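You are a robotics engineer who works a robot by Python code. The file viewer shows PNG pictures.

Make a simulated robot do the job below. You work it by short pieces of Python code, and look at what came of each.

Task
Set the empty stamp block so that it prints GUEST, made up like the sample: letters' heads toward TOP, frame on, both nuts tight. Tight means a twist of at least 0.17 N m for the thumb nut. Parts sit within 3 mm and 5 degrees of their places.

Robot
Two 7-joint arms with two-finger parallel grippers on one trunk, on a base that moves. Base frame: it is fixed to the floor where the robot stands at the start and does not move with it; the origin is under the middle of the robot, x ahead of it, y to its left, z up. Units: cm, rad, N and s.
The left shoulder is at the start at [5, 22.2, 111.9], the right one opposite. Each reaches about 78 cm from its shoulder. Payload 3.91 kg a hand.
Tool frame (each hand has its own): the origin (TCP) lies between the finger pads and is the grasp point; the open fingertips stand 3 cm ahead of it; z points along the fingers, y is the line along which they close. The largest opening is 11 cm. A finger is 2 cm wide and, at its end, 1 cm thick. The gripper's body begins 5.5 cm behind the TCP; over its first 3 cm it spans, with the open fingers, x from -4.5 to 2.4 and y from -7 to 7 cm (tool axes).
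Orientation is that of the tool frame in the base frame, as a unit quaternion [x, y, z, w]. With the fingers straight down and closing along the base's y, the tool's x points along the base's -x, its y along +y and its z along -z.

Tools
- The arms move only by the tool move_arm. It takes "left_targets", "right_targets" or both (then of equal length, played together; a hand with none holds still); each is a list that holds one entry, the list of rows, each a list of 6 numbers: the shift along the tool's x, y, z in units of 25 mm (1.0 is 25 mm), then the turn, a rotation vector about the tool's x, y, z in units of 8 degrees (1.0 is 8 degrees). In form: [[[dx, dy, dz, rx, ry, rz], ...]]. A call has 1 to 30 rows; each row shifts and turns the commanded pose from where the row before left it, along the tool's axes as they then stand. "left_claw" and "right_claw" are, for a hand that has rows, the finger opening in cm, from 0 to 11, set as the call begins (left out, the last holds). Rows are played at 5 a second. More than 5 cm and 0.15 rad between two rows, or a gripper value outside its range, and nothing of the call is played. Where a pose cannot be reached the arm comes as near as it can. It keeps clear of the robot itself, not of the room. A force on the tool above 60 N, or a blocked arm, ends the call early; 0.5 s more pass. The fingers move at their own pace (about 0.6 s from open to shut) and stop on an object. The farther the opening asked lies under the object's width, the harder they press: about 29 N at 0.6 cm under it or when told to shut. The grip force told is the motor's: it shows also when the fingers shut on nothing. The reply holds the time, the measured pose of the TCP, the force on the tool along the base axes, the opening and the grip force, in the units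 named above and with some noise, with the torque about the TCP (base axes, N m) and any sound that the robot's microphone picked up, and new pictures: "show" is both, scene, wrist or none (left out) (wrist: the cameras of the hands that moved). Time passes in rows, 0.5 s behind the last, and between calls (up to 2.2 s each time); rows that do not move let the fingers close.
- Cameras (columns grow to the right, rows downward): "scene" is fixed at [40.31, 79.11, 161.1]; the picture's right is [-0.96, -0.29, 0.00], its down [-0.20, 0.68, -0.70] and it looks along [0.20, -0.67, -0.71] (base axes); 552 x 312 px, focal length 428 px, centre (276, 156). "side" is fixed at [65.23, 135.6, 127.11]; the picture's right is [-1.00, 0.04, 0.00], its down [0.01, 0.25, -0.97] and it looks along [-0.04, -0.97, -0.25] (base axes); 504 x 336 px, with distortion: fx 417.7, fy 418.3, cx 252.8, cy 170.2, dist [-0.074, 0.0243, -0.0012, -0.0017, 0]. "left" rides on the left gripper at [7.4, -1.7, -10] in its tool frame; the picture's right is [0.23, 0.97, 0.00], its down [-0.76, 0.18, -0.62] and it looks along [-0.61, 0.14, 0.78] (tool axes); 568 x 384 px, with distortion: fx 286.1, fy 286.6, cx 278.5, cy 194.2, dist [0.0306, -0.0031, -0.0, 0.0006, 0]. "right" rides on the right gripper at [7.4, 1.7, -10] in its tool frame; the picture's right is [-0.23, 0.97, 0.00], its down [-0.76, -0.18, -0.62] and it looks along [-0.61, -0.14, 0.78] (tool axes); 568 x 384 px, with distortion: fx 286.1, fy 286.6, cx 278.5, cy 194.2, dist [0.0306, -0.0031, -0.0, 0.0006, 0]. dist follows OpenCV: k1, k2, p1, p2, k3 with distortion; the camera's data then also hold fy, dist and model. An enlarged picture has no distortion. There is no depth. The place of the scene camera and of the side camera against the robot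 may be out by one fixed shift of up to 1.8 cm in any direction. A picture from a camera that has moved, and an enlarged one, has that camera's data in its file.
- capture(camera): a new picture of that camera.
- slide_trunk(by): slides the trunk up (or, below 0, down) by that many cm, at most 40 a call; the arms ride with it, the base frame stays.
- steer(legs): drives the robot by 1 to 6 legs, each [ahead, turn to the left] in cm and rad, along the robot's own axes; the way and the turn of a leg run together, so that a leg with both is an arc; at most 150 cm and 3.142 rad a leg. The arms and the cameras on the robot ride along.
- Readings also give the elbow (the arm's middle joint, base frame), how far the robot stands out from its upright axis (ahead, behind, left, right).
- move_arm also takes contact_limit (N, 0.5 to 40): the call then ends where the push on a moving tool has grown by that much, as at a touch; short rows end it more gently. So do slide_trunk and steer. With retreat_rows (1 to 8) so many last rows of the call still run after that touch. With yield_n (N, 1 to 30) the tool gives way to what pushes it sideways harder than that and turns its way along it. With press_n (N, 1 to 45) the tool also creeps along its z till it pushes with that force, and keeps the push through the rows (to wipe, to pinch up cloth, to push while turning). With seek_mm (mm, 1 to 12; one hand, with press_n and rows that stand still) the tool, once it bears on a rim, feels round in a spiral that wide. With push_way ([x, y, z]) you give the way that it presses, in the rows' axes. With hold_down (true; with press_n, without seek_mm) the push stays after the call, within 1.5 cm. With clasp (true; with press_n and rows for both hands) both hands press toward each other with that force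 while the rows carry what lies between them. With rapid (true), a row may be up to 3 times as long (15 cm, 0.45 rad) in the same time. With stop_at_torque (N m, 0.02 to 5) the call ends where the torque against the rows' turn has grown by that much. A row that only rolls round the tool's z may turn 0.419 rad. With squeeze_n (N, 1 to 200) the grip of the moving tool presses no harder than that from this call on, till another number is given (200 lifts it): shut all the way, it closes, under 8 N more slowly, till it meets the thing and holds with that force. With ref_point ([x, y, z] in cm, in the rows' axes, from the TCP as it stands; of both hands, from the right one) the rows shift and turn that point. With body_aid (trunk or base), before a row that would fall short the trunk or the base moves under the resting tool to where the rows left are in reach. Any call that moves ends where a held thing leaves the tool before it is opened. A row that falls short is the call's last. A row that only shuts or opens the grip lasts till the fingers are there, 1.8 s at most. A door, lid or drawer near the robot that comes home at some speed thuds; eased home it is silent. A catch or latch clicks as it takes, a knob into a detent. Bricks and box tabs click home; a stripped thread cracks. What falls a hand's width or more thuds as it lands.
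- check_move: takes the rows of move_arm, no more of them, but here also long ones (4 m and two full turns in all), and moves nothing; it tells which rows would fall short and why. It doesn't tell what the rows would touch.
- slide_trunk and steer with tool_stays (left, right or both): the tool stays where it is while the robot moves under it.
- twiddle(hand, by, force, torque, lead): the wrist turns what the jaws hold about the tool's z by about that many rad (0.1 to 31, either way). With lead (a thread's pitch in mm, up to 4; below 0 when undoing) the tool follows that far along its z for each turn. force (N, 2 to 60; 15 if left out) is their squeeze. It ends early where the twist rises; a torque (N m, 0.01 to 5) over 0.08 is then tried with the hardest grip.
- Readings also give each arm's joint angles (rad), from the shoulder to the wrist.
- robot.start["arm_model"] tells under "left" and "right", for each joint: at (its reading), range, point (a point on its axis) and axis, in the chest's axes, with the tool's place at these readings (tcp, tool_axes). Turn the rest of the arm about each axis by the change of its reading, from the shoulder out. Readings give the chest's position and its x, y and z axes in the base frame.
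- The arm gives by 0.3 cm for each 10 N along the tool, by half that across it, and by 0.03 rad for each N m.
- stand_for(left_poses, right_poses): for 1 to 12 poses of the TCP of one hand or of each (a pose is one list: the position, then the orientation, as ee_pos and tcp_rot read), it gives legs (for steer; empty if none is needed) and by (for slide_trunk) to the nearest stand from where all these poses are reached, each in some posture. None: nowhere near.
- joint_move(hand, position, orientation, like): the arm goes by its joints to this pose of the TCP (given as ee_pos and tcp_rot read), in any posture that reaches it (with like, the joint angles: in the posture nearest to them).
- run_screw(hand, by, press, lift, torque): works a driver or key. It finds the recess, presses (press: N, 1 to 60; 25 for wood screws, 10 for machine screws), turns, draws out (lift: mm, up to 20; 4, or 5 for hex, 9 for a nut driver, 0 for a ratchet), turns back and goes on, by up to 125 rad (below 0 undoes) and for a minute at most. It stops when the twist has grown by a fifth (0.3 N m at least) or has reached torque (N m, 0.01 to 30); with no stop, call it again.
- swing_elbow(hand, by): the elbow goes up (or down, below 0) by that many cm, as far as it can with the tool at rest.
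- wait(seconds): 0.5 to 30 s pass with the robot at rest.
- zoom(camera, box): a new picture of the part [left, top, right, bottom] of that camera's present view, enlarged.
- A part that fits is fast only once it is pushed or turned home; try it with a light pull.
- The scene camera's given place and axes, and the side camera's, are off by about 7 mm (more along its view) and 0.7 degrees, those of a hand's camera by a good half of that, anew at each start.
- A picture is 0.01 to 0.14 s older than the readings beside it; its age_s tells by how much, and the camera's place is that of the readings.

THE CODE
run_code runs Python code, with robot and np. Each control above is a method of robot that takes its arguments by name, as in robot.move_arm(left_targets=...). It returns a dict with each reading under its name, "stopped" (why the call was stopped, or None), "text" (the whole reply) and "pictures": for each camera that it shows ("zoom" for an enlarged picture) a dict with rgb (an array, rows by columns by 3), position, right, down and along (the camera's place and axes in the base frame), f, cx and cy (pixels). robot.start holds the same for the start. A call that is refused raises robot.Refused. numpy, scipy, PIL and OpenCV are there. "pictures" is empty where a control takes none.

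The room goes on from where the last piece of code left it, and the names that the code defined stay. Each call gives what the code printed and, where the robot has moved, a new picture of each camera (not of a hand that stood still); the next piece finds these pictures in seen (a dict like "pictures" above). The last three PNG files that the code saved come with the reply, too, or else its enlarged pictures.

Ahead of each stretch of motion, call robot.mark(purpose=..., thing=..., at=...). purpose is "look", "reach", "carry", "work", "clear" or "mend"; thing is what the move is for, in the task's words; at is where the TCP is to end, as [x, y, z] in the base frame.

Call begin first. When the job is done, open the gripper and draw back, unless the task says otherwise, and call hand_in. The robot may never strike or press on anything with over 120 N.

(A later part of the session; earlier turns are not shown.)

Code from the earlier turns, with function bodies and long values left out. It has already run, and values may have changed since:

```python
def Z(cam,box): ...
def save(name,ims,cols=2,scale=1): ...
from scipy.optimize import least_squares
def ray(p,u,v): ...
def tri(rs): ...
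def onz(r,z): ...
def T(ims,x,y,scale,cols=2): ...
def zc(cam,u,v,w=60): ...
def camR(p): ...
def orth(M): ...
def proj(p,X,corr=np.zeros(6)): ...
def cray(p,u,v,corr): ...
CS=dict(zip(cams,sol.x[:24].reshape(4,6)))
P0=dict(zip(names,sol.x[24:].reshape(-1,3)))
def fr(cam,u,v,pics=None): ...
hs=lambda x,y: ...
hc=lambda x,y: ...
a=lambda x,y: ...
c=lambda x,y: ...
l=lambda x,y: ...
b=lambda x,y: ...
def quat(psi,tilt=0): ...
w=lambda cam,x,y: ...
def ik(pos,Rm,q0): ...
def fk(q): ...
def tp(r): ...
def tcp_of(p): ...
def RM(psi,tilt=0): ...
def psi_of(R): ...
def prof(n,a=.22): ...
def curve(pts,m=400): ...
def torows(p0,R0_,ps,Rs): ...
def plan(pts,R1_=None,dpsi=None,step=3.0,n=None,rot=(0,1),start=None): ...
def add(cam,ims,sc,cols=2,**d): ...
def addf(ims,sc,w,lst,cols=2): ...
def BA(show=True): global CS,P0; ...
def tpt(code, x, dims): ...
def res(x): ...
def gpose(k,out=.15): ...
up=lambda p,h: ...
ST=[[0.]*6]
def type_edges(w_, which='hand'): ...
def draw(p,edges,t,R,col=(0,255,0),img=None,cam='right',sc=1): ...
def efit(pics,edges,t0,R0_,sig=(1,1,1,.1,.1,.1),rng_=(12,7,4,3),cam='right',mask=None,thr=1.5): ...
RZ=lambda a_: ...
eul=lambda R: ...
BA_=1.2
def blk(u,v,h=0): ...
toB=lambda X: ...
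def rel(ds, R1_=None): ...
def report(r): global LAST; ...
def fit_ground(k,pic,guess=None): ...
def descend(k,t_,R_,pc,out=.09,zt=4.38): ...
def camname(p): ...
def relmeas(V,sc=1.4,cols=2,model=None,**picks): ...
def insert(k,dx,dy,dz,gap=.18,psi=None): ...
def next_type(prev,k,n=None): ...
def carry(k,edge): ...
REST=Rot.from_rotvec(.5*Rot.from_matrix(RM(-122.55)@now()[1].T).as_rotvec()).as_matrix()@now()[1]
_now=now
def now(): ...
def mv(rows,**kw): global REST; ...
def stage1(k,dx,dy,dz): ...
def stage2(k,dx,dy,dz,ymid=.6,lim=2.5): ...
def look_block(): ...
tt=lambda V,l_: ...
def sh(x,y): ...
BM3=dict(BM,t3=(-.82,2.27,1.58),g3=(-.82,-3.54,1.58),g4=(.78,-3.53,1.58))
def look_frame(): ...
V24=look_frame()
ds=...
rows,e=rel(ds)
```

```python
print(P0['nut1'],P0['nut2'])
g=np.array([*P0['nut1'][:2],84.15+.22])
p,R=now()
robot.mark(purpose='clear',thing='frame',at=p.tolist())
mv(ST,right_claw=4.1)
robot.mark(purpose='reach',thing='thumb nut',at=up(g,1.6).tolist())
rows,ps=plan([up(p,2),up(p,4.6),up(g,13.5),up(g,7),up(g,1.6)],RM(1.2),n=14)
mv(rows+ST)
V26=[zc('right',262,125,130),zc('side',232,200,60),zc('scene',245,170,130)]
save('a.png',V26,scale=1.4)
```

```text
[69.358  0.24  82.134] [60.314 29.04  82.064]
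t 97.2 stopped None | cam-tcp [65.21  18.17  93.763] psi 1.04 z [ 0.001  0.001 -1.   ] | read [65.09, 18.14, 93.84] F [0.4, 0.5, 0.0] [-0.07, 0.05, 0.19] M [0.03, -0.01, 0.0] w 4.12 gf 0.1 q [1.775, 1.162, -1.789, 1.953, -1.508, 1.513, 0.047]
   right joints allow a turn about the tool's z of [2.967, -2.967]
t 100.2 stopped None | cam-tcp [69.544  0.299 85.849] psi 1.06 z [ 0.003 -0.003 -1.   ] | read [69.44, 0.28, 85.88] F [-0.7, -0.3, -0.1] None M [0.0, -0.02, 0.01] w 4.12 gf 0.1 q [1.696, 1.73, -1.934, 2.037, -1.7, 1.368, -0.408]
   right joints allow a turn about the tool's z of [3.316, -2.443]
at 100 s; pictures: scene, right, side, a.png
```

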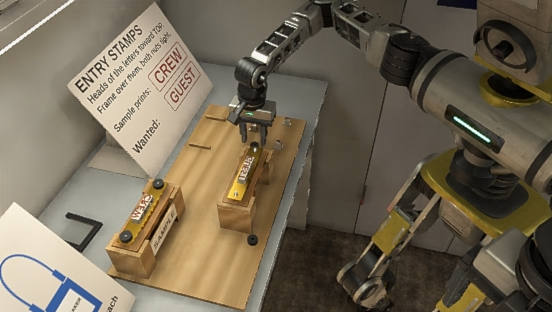

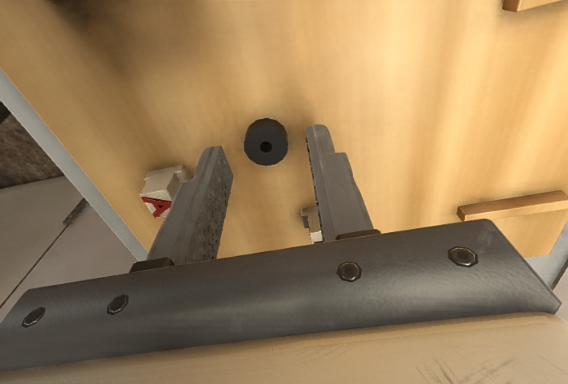

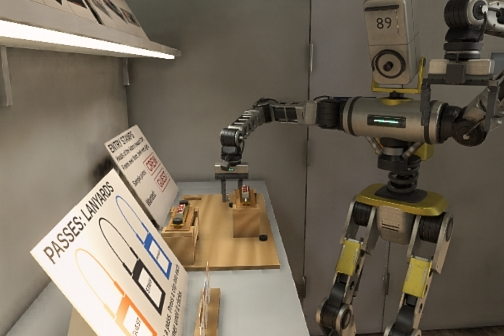

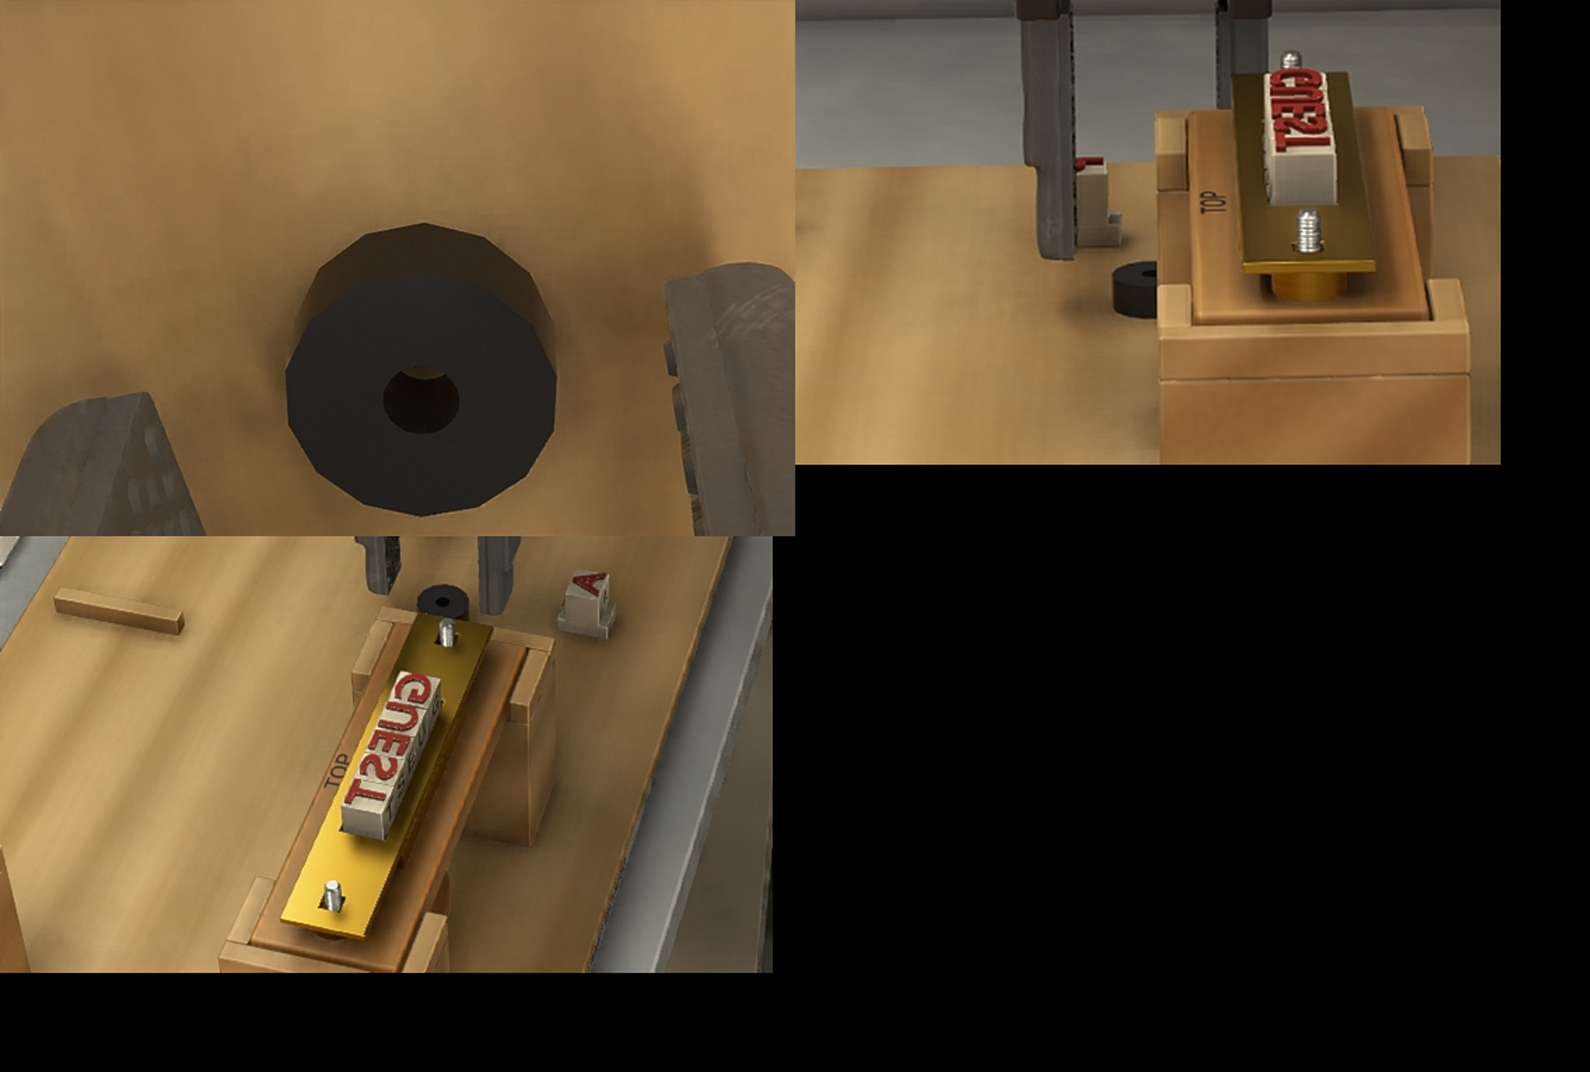

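```python
def toolray(V,uv,sc=1.4):
    pic,u,v=T(V,*uv,sc);pc,Rc_=tcp_of(pic);o,d=cray(pic,u,v,CS['right']);return Rc_.T@(o-pc),Rc_.T@d
def nutfit(V,hole,verts,zs):
    for z in zs:
        c_=onz(toolray(V,hole),z);vs=np.array([onz(toolray(V,uv),z) for uv in verts])
        s=least_squares(lambda x:np.linalg.norm(vs[:,:2]-x[:2],axis=1)-x[2],[0,0,1])
        print(z,'hole',c_,'circle',s.x,np.std(s.fun).round(3))
nutfit(V26,(421,400),[(286,379),(287,417),(315,473),(363,506),(421,517),(479,508),(526,477),(555,430),(556,375),(531,324),(481,286),(421,272),(362,284),(313,319)],[3.6,3.7,3.8,3.9])
print(tt(V26,[(421,400),(1152,273),(443,602)]),tt(V26,[(663,283),(1074,259),(387,595)]))
```

```text
3.6 hole [ 0.051 -0.085  3.6  ] circle [ 0.035 -0.083  1.188] 0.008
3.7 hole [-0.002 -0.102  3.7  ] circle [-0.018 -0.1    1.197] 0.008
3.8 hole [-0.055 -0.119  3.8  ] circle [-0.072 -0.117  1.206] 0.008
3.9 hole [-0.109 -0.136  3.9  ] circle [-0.125 -0.134  1.214] 0.008
(array([69.379,  0.191, 82.036]), [0.06, 0.03, 0.05]) (array([71.62 ,  1.285, 82.871]), [0.04, 0.02, 0.04])
at 100 s; pictures: none, as the robot has not moved
```

```python
ds=[[-.12*f,-.06*f,-1.52*g_] for f,g_ in ((.5,.15),(1,.5),(1,.85),(1,1))]
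rows,e=rel(ds)
robot.mark(purpose='reach',thing='thumb nut',at=e.tolist())
mv(rows);r=mv(ST,right_claw=0,squeeze_n=15)
def look_nut(u,v):
    V=[zc('right',265,150,130),zc('side',243,v[0],36),zc('scene',u,v[1],50),zc('right',262,120,280)]
    save('b.png',V,scale=1.4);return V
if 2.1<r['right_width']<2.5:
    p,R=now();hv=blk(.05,-6.97,1.2+.45+3.28)
    robot.mark(purpose='carry',thing='thumb nut',at=hv.tolist())
    rows,ps=plan([up(p,8),up(p,13.8),up(hv,2.6),hv],RM(1.2),n=15)
    mv(rows+ST);V27=look_nut(255,(186,148))
```

```text
t 101.3 stopped None | cam-tcp [69.29   0.198 84.498] psi 1.01 z [ 0.003 -0.    -1.   ] | read [69.24, 0.19, 84.44] F [0.1, -0.2, 0.7] None M [0.02, 0.02, 0.03] w 4.12 gf 0.0 q [1.669, 1.723, -1.96, 2.03, -1.719, 1.316, -0.403]
   right joints allow a turn about the tool's z of [3.316, -2.443]
t 102.7 stopped None | cam-tcp [69.215  0.098 84.437] psi 1.05 z [ 0.003 -0.    -1.   ] | read [69.2, 0.15, 84.4] F [-0.1, 0.2, 0.1] [-0.04, -0.06, 0.32] M [0.0, 0.0, 0.01] w 2.3 gf 14.2 q [1.667, 1.724, -1.96, 2.032, -1.719, 1.314, -0.401]
   right joints allow a turn about the tool's z of [3.316, -2.443]
t 105.9 stopped None | cam-tcp [65.314 11.186 95.778] psi 0.92 z [ 0.003  0.001 -1.   ] | read [65.15, 11.23, 95.71] F [0.0, 0.1, -0.3] None M [0.06, -0.03, -0.02] w 2.3 gf 13.6 q [1.785, 1.414, -1.712, 2.101, -1.508, 1.616, -0.045]
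   right joints allow a turn about the tool's z of [2.967, -2.793]
at 106 s; pictures: scene, right, side, b.png
```

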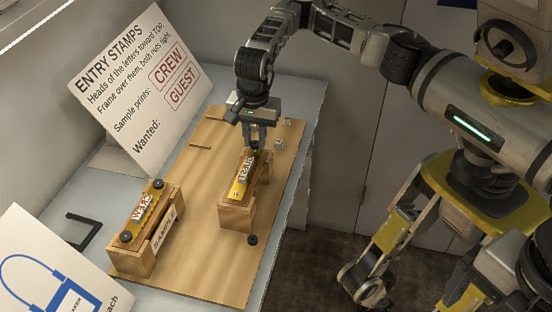

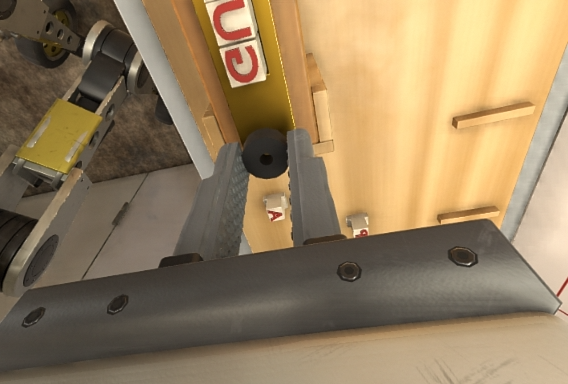

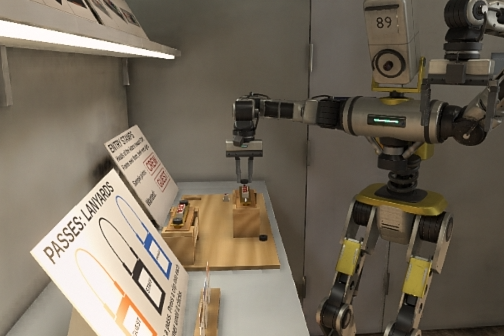

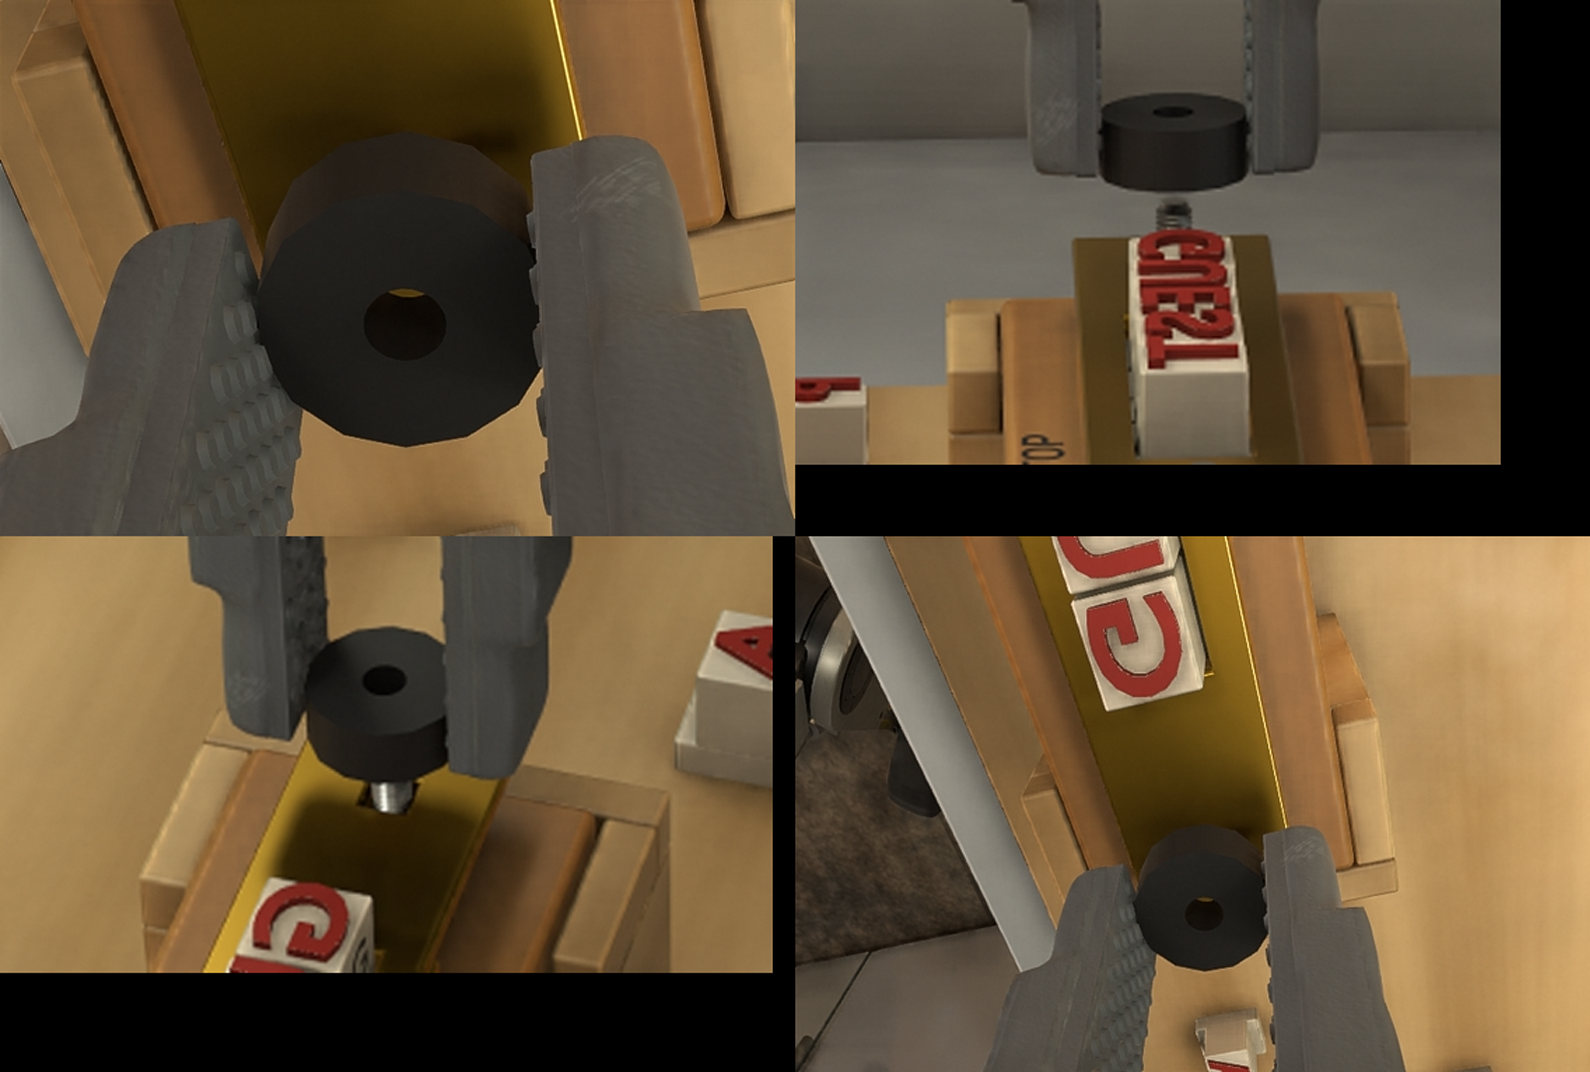

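```python
m=relmeas(V27,model=BM3,sf=[(1174,198)],g3=[(1109,713),(372,893),(1231,236)],g4=[(1203,688),(266,876),(1129,238)],nut=[(405,325),(1173,112),(384,680)])
nutfit(V27,(405,325),[(259,294),(260,344),(297,397),(349,433),(407,447),(471,436),(521,398),(471,207),(403,192),(338,204),(283,241)],[2.2,2.3,2.4])
nw=tt(V27,[(1173,112),(384,680)]);sw=tri([cray(*T(V27,1174,198,1.4),CS['side']),cray(*T(V26,447,622,1.4),CS['scene'])]);print(nw,sw,nw[0]-sw[0])
```

```text
block [0.074 0.05  0.03 ] -0.05 cam [-0.036  0.014 -0.035] rms 0.76 max 1.7
  nut [-0.032 -6.866  2.705]
2.2 hole [ 0.124 -0.002  2.2  ] circle [0.123 0.004 1.176] 0.016
2.3 hole [ 0.065 -0.02   2.3  ] circle [ 0.064 -0.014  1.186] 0.016
2.4 hole [ 0.006 -0.038  2.4  ] circle [ 0.005 -0.033  1.196] 0.017
(array([65.268, 11.251, 93.402]), [0.0, 0.0]) (array([65.251, 11.218, 91.956]), [0.01, 0.01]) [0.016 0.034 1.445]
at 106 s; pictures: none, as the robot has not moved
```

```python
ds=[[0,-.06,-.1],[0,-.09,-.25],[0,-.09,-.38]]+[[0,-.09,-.38-.08*i] for i in range(1,9)]
rows,e=rel(ds)
robot.mark(purpose='carry',thing='thumb nut',at=e.tolist())
r=mv(rows+ST*2,contact_limit=2.5);V28=look_nut(255,(186,148))
```

```text
t 109.1 stopped stopped in row 13 (right hand): the force on the tool changed by as much as was asked; the commanded pose now lies on the row's line, as far along as the tool got | cam-tcp [65.447 11.158 94.674] psi 1.01 z [ 0.003  0.002 -1.   ] | read [65.26, 11.03, 94.68] F [-0.9, -0.7, -0.5] [0.99, -1.45, -0.83] M [0.04, -0.03, 0.07] w 2.3 gf 14.1 q [1.763, 1.419, -1.723, 2.105, -1.529, 1.59, -0.047]
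   right joints allow a turn about the tool's z of [2.967, -2.967]
at 109 s; pictures: scene, right, side, b.png
```

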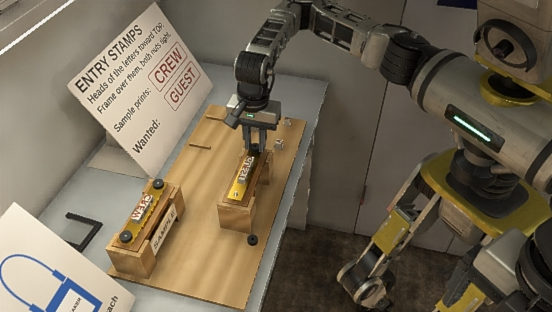

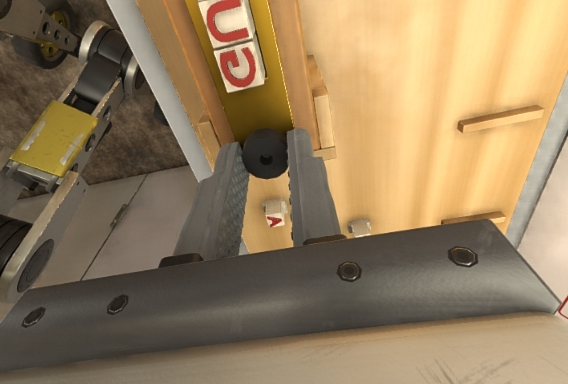

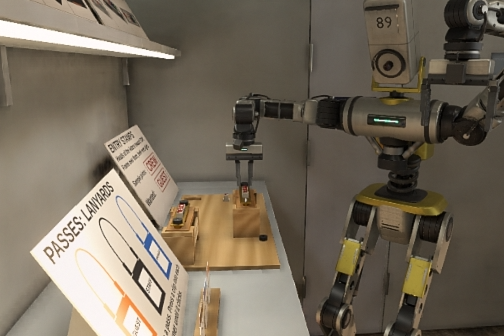

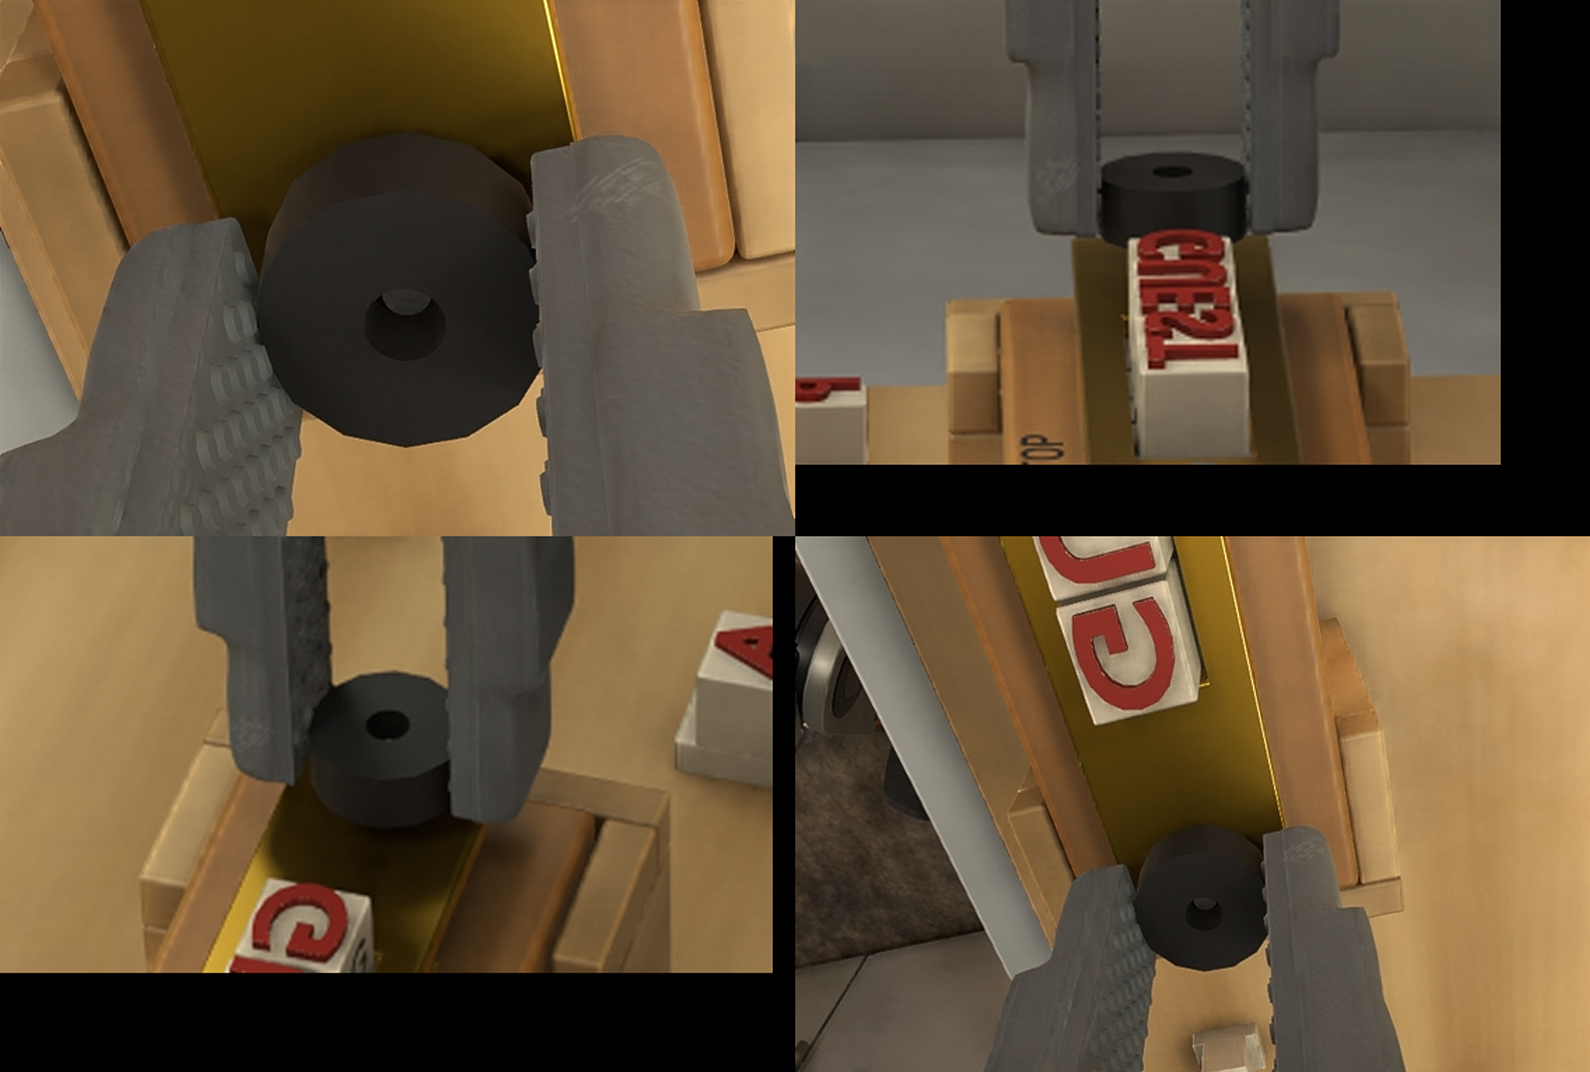

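```python
p,R=now()
robot.mark(purpose='work',thing='thumb nut',at=up(p,-.1).tolist())
rows=[[0,0,0,0,0,a_] for a_ in (0,.6,1.4,2.2,2.6,2.6,2.6,2.6,2.3,1.6,.7)]
r=mv(rows,press_n=3);print(r['text']);V29=look_nut(255,(186,148))
```

```text
t 111.8 stopped None | cam-tcp [65.184 11.054 94.7  ] psi -152.70 z [ 0.004  0.004 -1.   ] | read [65.2, 11.18, 94.69] F [-0.8, 3.0, 3.3] None M [0.0, 0.06, 0.01] w 2.3 gf 14.0 q [1.63, 1.422, -1.581, 2.108, -1.543, 1.602, 2.639]
   right joints allow a turn about the tool's z of [0.349, -5.585]
t: 111.8
left_ee_pos: [23.45, 56.06, 118.67]
left_tcp_rot: [-0.415, 0.91, -0.001, 0.0]
left_ft_force: [-0.2, -0.6, 0.2]
left_moment: [0.02, 0.01, -0.03]
left_width: 11.01
left_gripper_force: 0.0
left_joint angles: [-0.436, 2.47, 0.749, 1.534, 2.36, -1.672, 0.538]
left_elbow: [-3.24, 45.82, 133.19]
right_ee_pos: [65.2, 11.18, 94.69]
right_tcp_rot: [0.853, -0.521, 0.001, -0.003]
right_ft_force: [-0.8, 3.0, 3.3]
right_moment: [0.0, 0.06, 0.01]
right_width: 2.3
right_gripper_force: 14.0
right_joint angles: [1.63, 1.422, -1.581, 2.108, -1.543, 1.602, 2.639]
right_elbow: [62.34, -17.64, 112.56]
right joints allow a turn about the tool's z of: [0.349, -5.585]
trunk travel left (down, up): [-36.3, 11.9]
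robot x, y, heading: [16.07, 7.4, 0.859]
stands out: [46.4, 29.3, 47.2, 57.6]
chest position: [15.97, 7.33, 112.05]
chest axes: [[0.655, 0.7557, 0.0], [-0.7557, 0.655, -0.0004], [-0.0003, 0.0002, 1.0]]
at 112 s; pictures: scene, right, side, b.png
```

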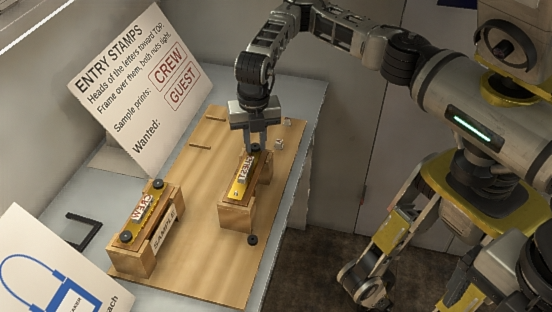

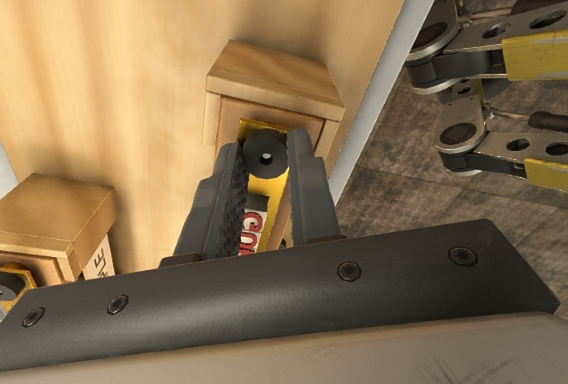

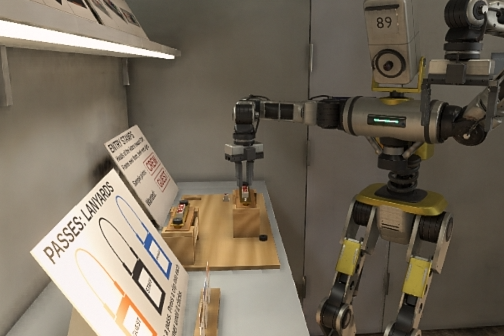

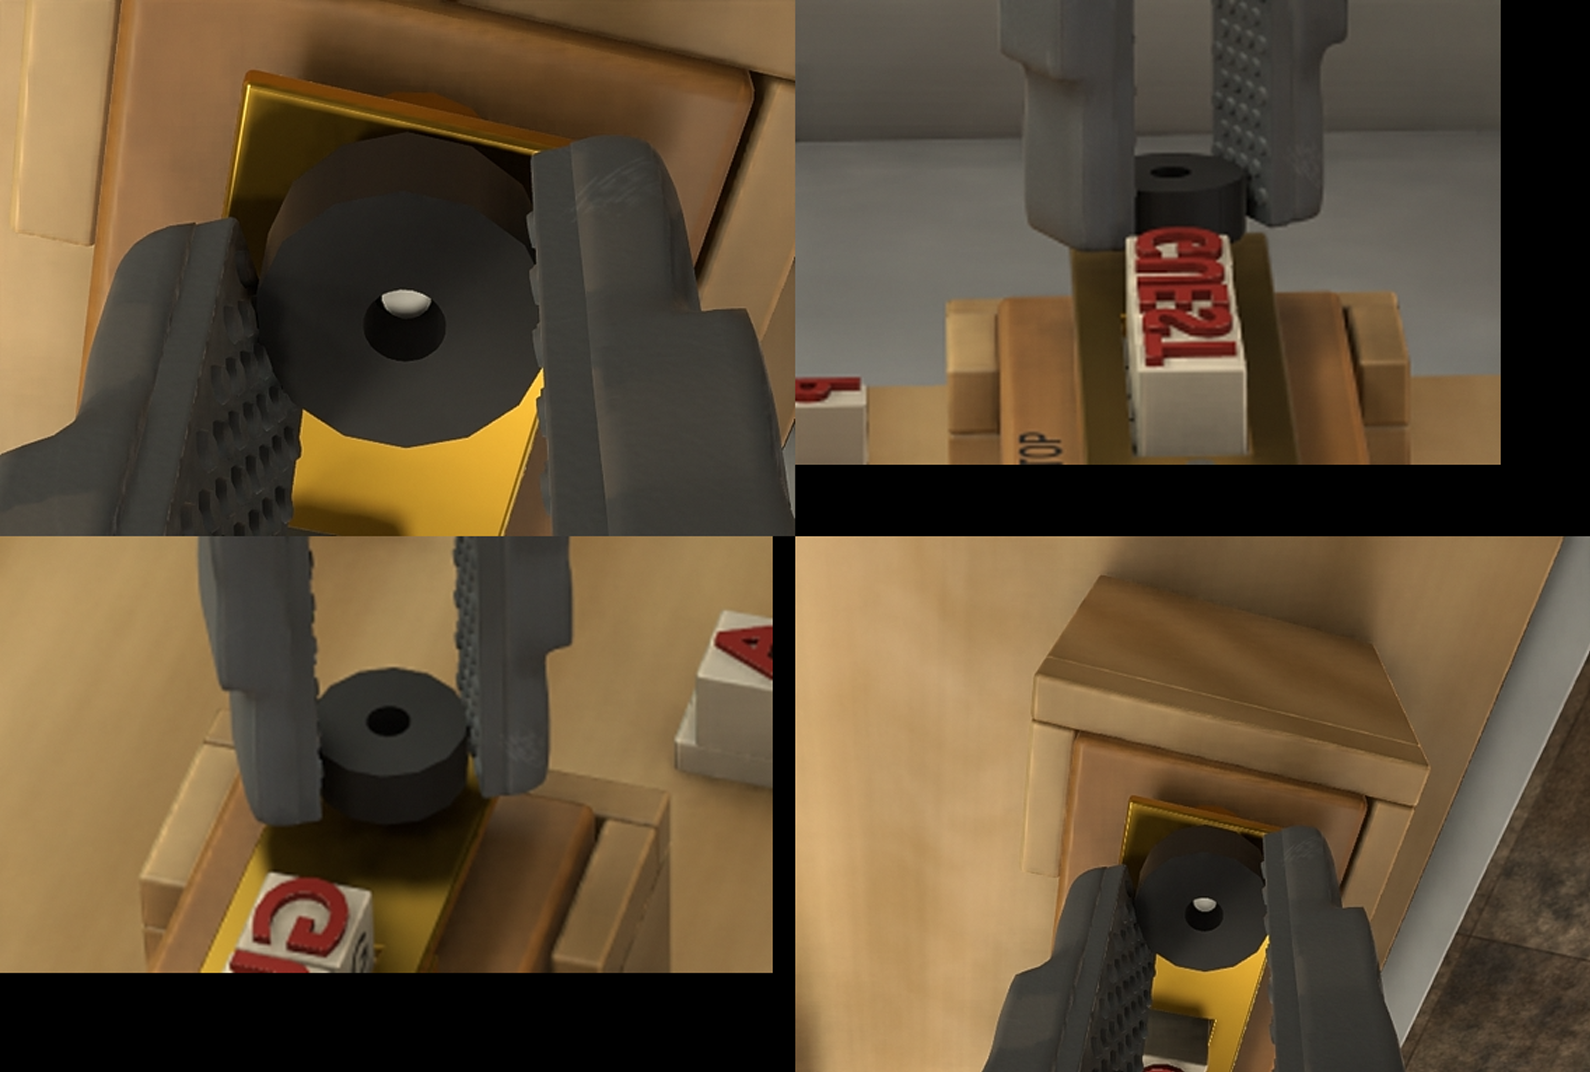

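```python
p,R=now()
robot.mark(purpose='work',thing='thumb nut',at=up(p,-.35).tolist())
r=robot.twiddle(hand='right',by=31,force=12,torque=0.26,lead=1.0);report(r);print(r['text']);REST=_now()[1]
V30=look_nut(255,(186,148))
```

```text
t 174.8 stopped the twist at the wrist rose to the torque asked for | cam-tcp [65.313 11.083 94.211] psi 14.45 z [ 0.007  0.001 -1.   ] | read [65.22, 11.06, 94.2] F [0.7, 0.9, 0.4] [0.38, 0.38, 0.21] M [0.03, 0.01, 0.02] w 3.63 gf 0.1 q [0.747, 1.33, -0.611, 2.114, -1.656, 1.787, -0.281]
   fingers rolled 22.707
   strokes 11
t: 174.8
left_ee_pos: [23.47, 56.04, 118.69]
left_tcp_rot: [-0.415, 0.91, -0.001, 0.0]
left_ft_force: [-0.3, -0.2, 0.6]
left_mean force: [0.03, -0.09, 0.49]
left_moment: [-0.03, -0.01, 0.01]
left_width: 11.01
left_gripper_force: 0.1
left_joint angles: [-0.436, 2.47, 0.749, 1.532, 2.36, -1.672, 0.538]
left_elbow: [-3.24, 45.82, 133.19]
right_ee_pos: [65.22, 11.06, 94.2]
right_tcp_rot: [0.613, 0.79, 0.003, 0.003]
right_ft_force: [0.7, 0.9, 0.4]
right_mean force: [0.38, 0.38, 0.21]
right_moment: [0.03, 0.01, 0.02]
right_width: 3.63
right_gripper_force: 0.1
right_joint angles: [0.747, 1.33, -0.611, 2.114, -1.656, 1.787, -0.281]
right_elbow: [62.1, -17.25, 107.16]
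trunk travel left (down, up): [-36.3, 11.9]
robot x, y, heading: [16.07, 7.4, 0.859]
stands out: [46.4, 29.3, 47.1, 57.8]
chest position: [15.99, 7.31, 112.05]
chest axes: [[0.655, 0.7556, 0.0], [-0.7556, 0.655, 0.0], [0.0, 0.0, 1.0]]
fingers rolled: 22.707
strokes: 11
stopped: the twist at the wrist rose to the torque asked for
at 175 s; pictures: scene, right, side, b.png
```

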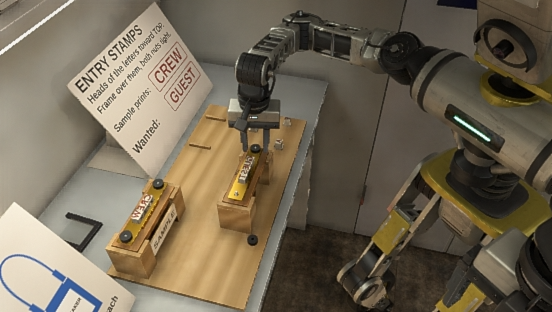

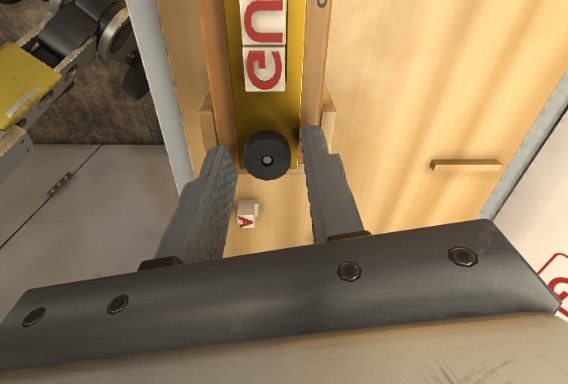

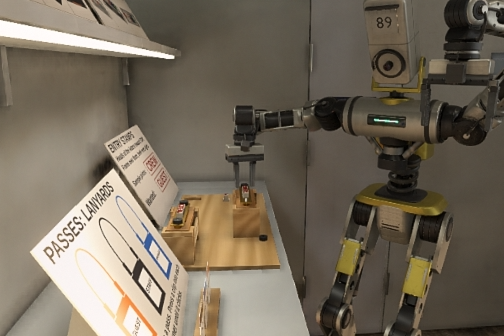

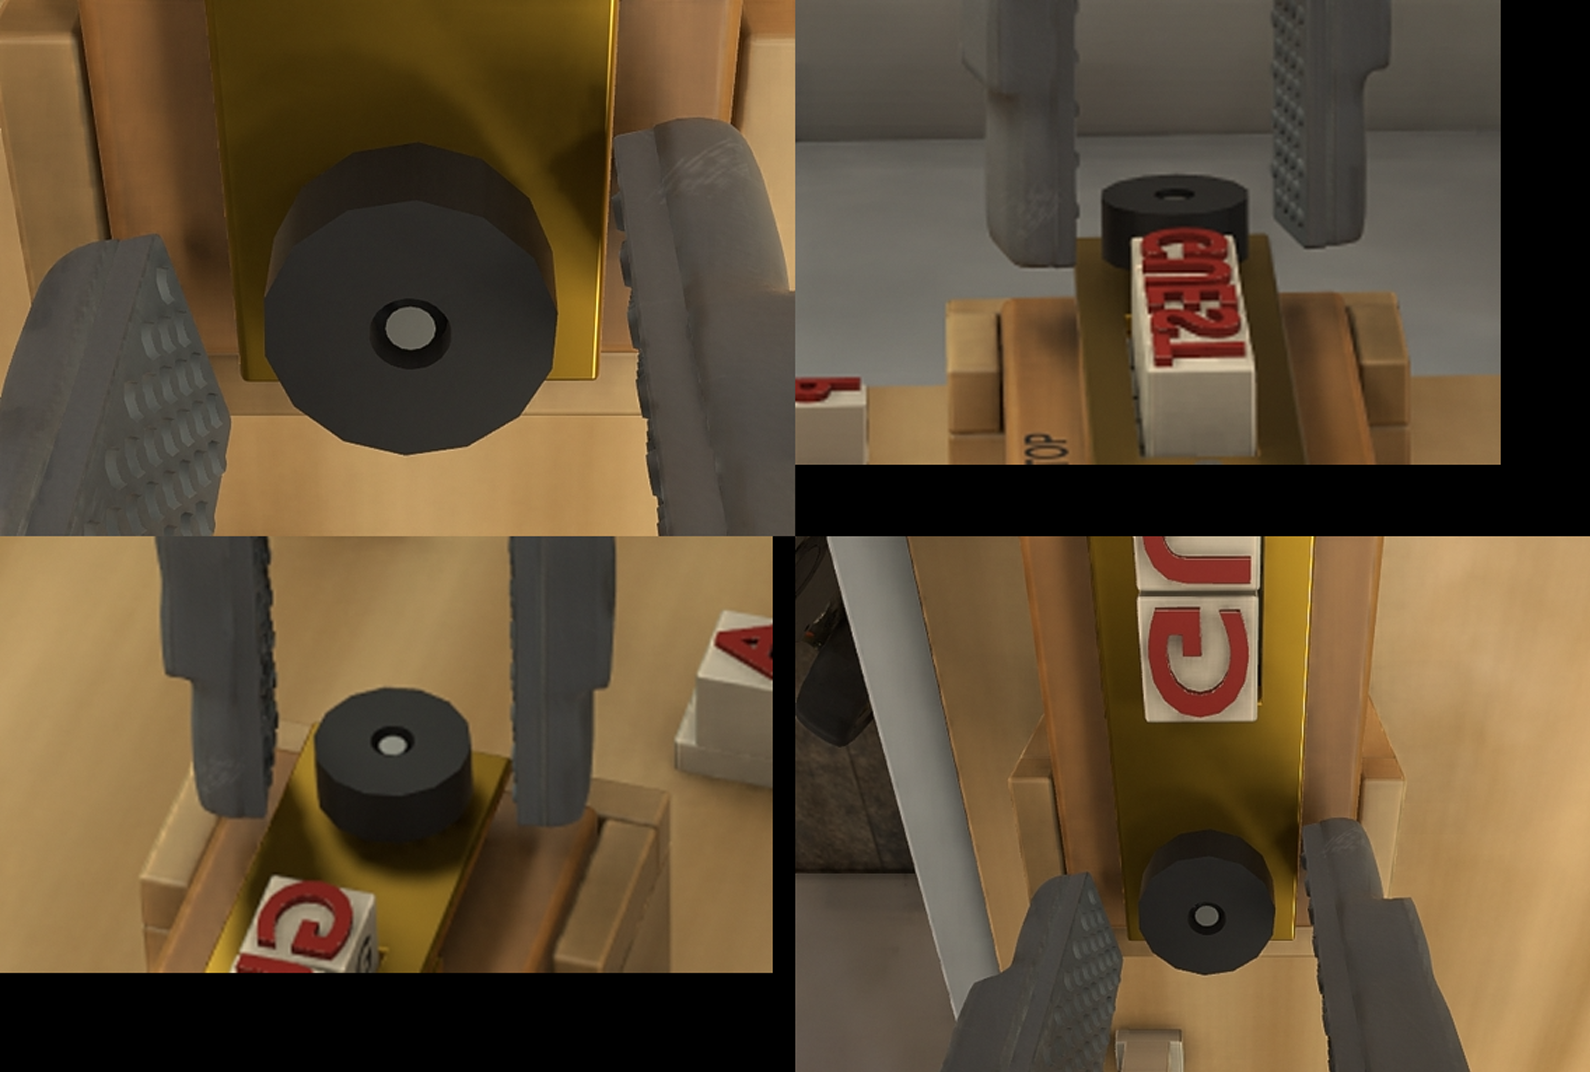

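```python
print('stand corner',tri([a(515,868),c(1342,289),l(773,207)]))
g=np.array([*P0['nut2'][:2],84.55])
p,R=now()
rows,ps=plan([up(p,2),up(p,4.6),up(g,14.2),up(g,8),up(g,1.8)],RM(22),n=17)
ck=robot.check_move(right_targets=[rows])['text'];print(ck);print(ps)
if ck.startswith('every'):
    robot.mark(purpose='reach',thing='thumb nut',at=up(g,1.8).tolist())
    r=mv(rows+ST);print(r['right_elbow'])
    V31=[zc('right',262,130,130),zc('side',258,220,80),zc('scene',250,225,110),zc('side',260,202,40)]
    save('a.png',V31,scale=1.4)
```

```text
stand corner (array([61.246, 27.471, 89.544]), [0.04, 0.03, 0.03])
every row is in reach
[[65.267 11.071 94.536]
 [65.267 11.071 95.529]
 [65.267 11.071 97.183]
 [64.822 12.685 98.369]
 [64.169 15.054 98.648]
 [63.512 17.437 98.753]
 [62.855 19.823 98.778]
 [62.197 22.207 98.72 ]
 [61.543 24.582 98.493]
 [60.903 26.903 97.943]
 [60.376 28.816 96.552]
 [60.314 29.04  94.117]
 [60.314 29.04  91.643]
 [60.314 29.04  89.327]
 [60.314 29.04  87.673]
 [60.314 29.04  86.681]
 [60.314 29.04  86.35 ]]
t 178.5 stopped None | cam-tcp [60.345 29.125 86.356] psi 22.20 z [ 0.002 -0.003 -1.   ] | read [60.13, 28.99, 86.4] F [-0.3, 0.2, 0.3] None M [0.02, 0.01, 0.01] w 3.63 gf 0.2 q [1.271, 0.764, -1.388, 1.737, -1.791, 1.581, -0.15]
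   right joints allow a turn about the tool's z of [3.142, -2.793]
[65.1, 0.62, 105.67]
at 179 s; pictures: scene, right, side, a.png
```

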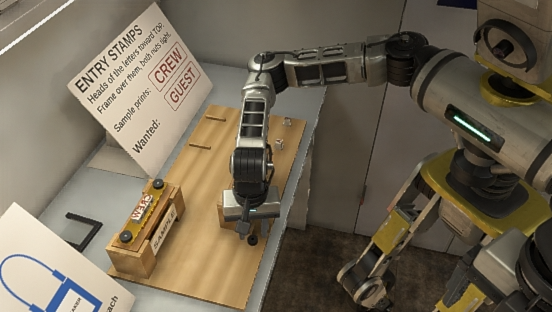

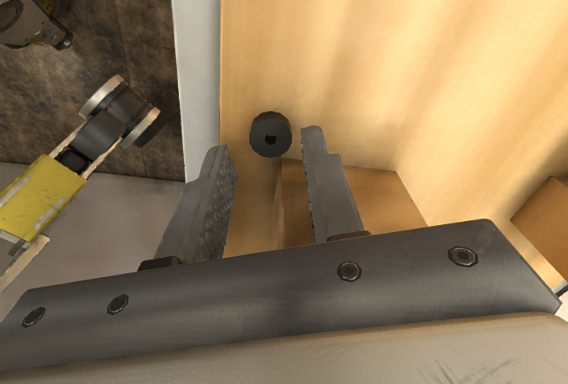

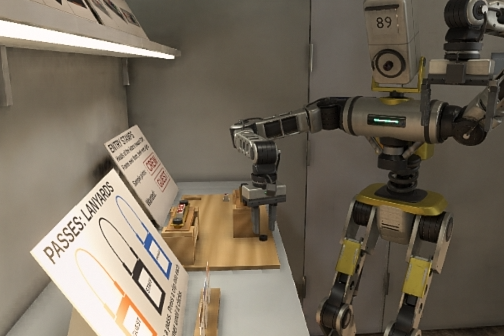

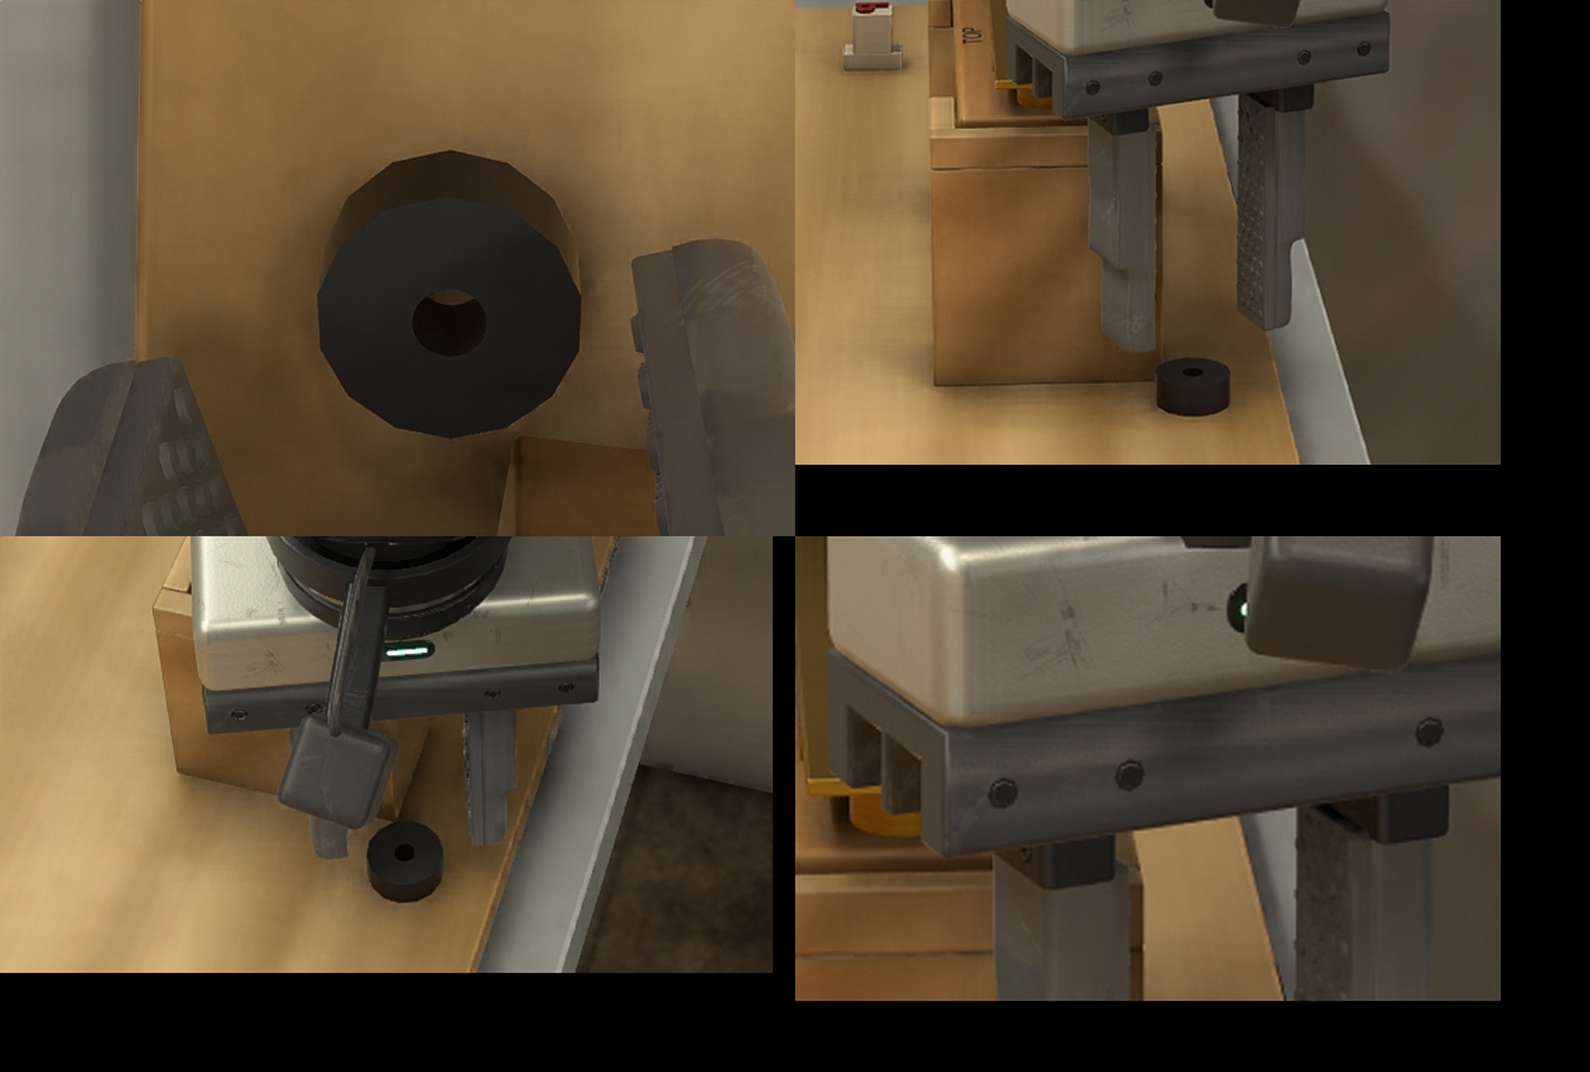

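```python
nutfit(V31,(449,323),[(317,298),(319,348),(347,396),(393,428),(451,438),(507,428),(553,396),(580,349),(582,297),(555,246),(508,209),(449,196),(390,210),(343,247)],[4.2,4.3,4.4])
print('nut',tt(V31,[(1193,372),(404,852)]),'rail corners',tt(V31,[(945,856),(209,734)]),tt(V31,[(1388,70),(598,700)]),'tips',tt(V31,[(1154,349),(347,857)]),tt(V31,[(1265,330),(471,846)]))
```

```text
4.2 hole [0.128 0.17  4.2  ] circle [0.117 0.174 1.184] 0.009
4.3 hole [0.077 0.155 4.3  ] circle [0.067 0.159 1.193] 0.01
4.4 hole [0.027 0.141 4.4  ] circle [0.016 0.145 1.201] 0.01
nut (array([60.318, 29.081, 82.109]), [0.02, 0.02]) rail corners (array([64.381, 33.218, 92.035]), [0.01, 0.01]) (array([54.218, 29.036, 92.061]), [0.01, 0.01]) tips (array([61.596, 30.651, 83.55 ]), [0.01, 0.01]) (array([58.055, 29.236, 83.564]), [0.03, 0.03])
at 179 s; pictures: none, as the robot has not moved
```

```python
p,R=now();d=RZ(BA_).T@R@[0.02,.14,0]
ds=[[d[0]*f,d[1]*f,-2.02*g_] for f,g_ in ((.4,.12),(.8,.35),(1,.6),(1,.82),(1,.95),(1,1))]
rows,e=rel(ds)
robot.mark(purpose='reach',thing='thumb nut',at=e.tolist())
r=mv(rows,contact_limit=3)
if r['stopped'] is None:
    r=mv(ST,right_claw=0,squeeze_n=15)
    if 2.1<r['right_width']<2.5:
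        p,R=now();hv=blk(-.05,6.95,1.2+.45+3.45)
        robot.mark(purpose='carry',thing='thumb nut',at=hv.tolist())
        rows,ps=plan([up(p,8),up(p,13),up(hv,1.9),hv],RM(12),n=13,rot=(.4,.95))
        mv(rows+ST);V32=look_nut(236,(196,188))
```

```text
t 180.0 stopped stopped in row 5 (right hand): the force on the tool changed by as much as was asked; the commanded pose now lies on the row's line, as far along as the tool got | cam-tcp [60.353 29.035 85.229] psi 22.23 z [ 0.005 -0.003 -1.   ] | read [60.26, 28.98, 85.16] F [-0.7, 1.3, 1.7] None M [-0.03, -0.04, -0.03] w 3.63 gf 0.0 q [1.248, 0.759, -1.4, 1.721, -1.812, 1.557, -0.159]
   right joints allow a turn about the tool's z of [3.142, -2.793]
at 180 s; pictures: scene, right, side
```

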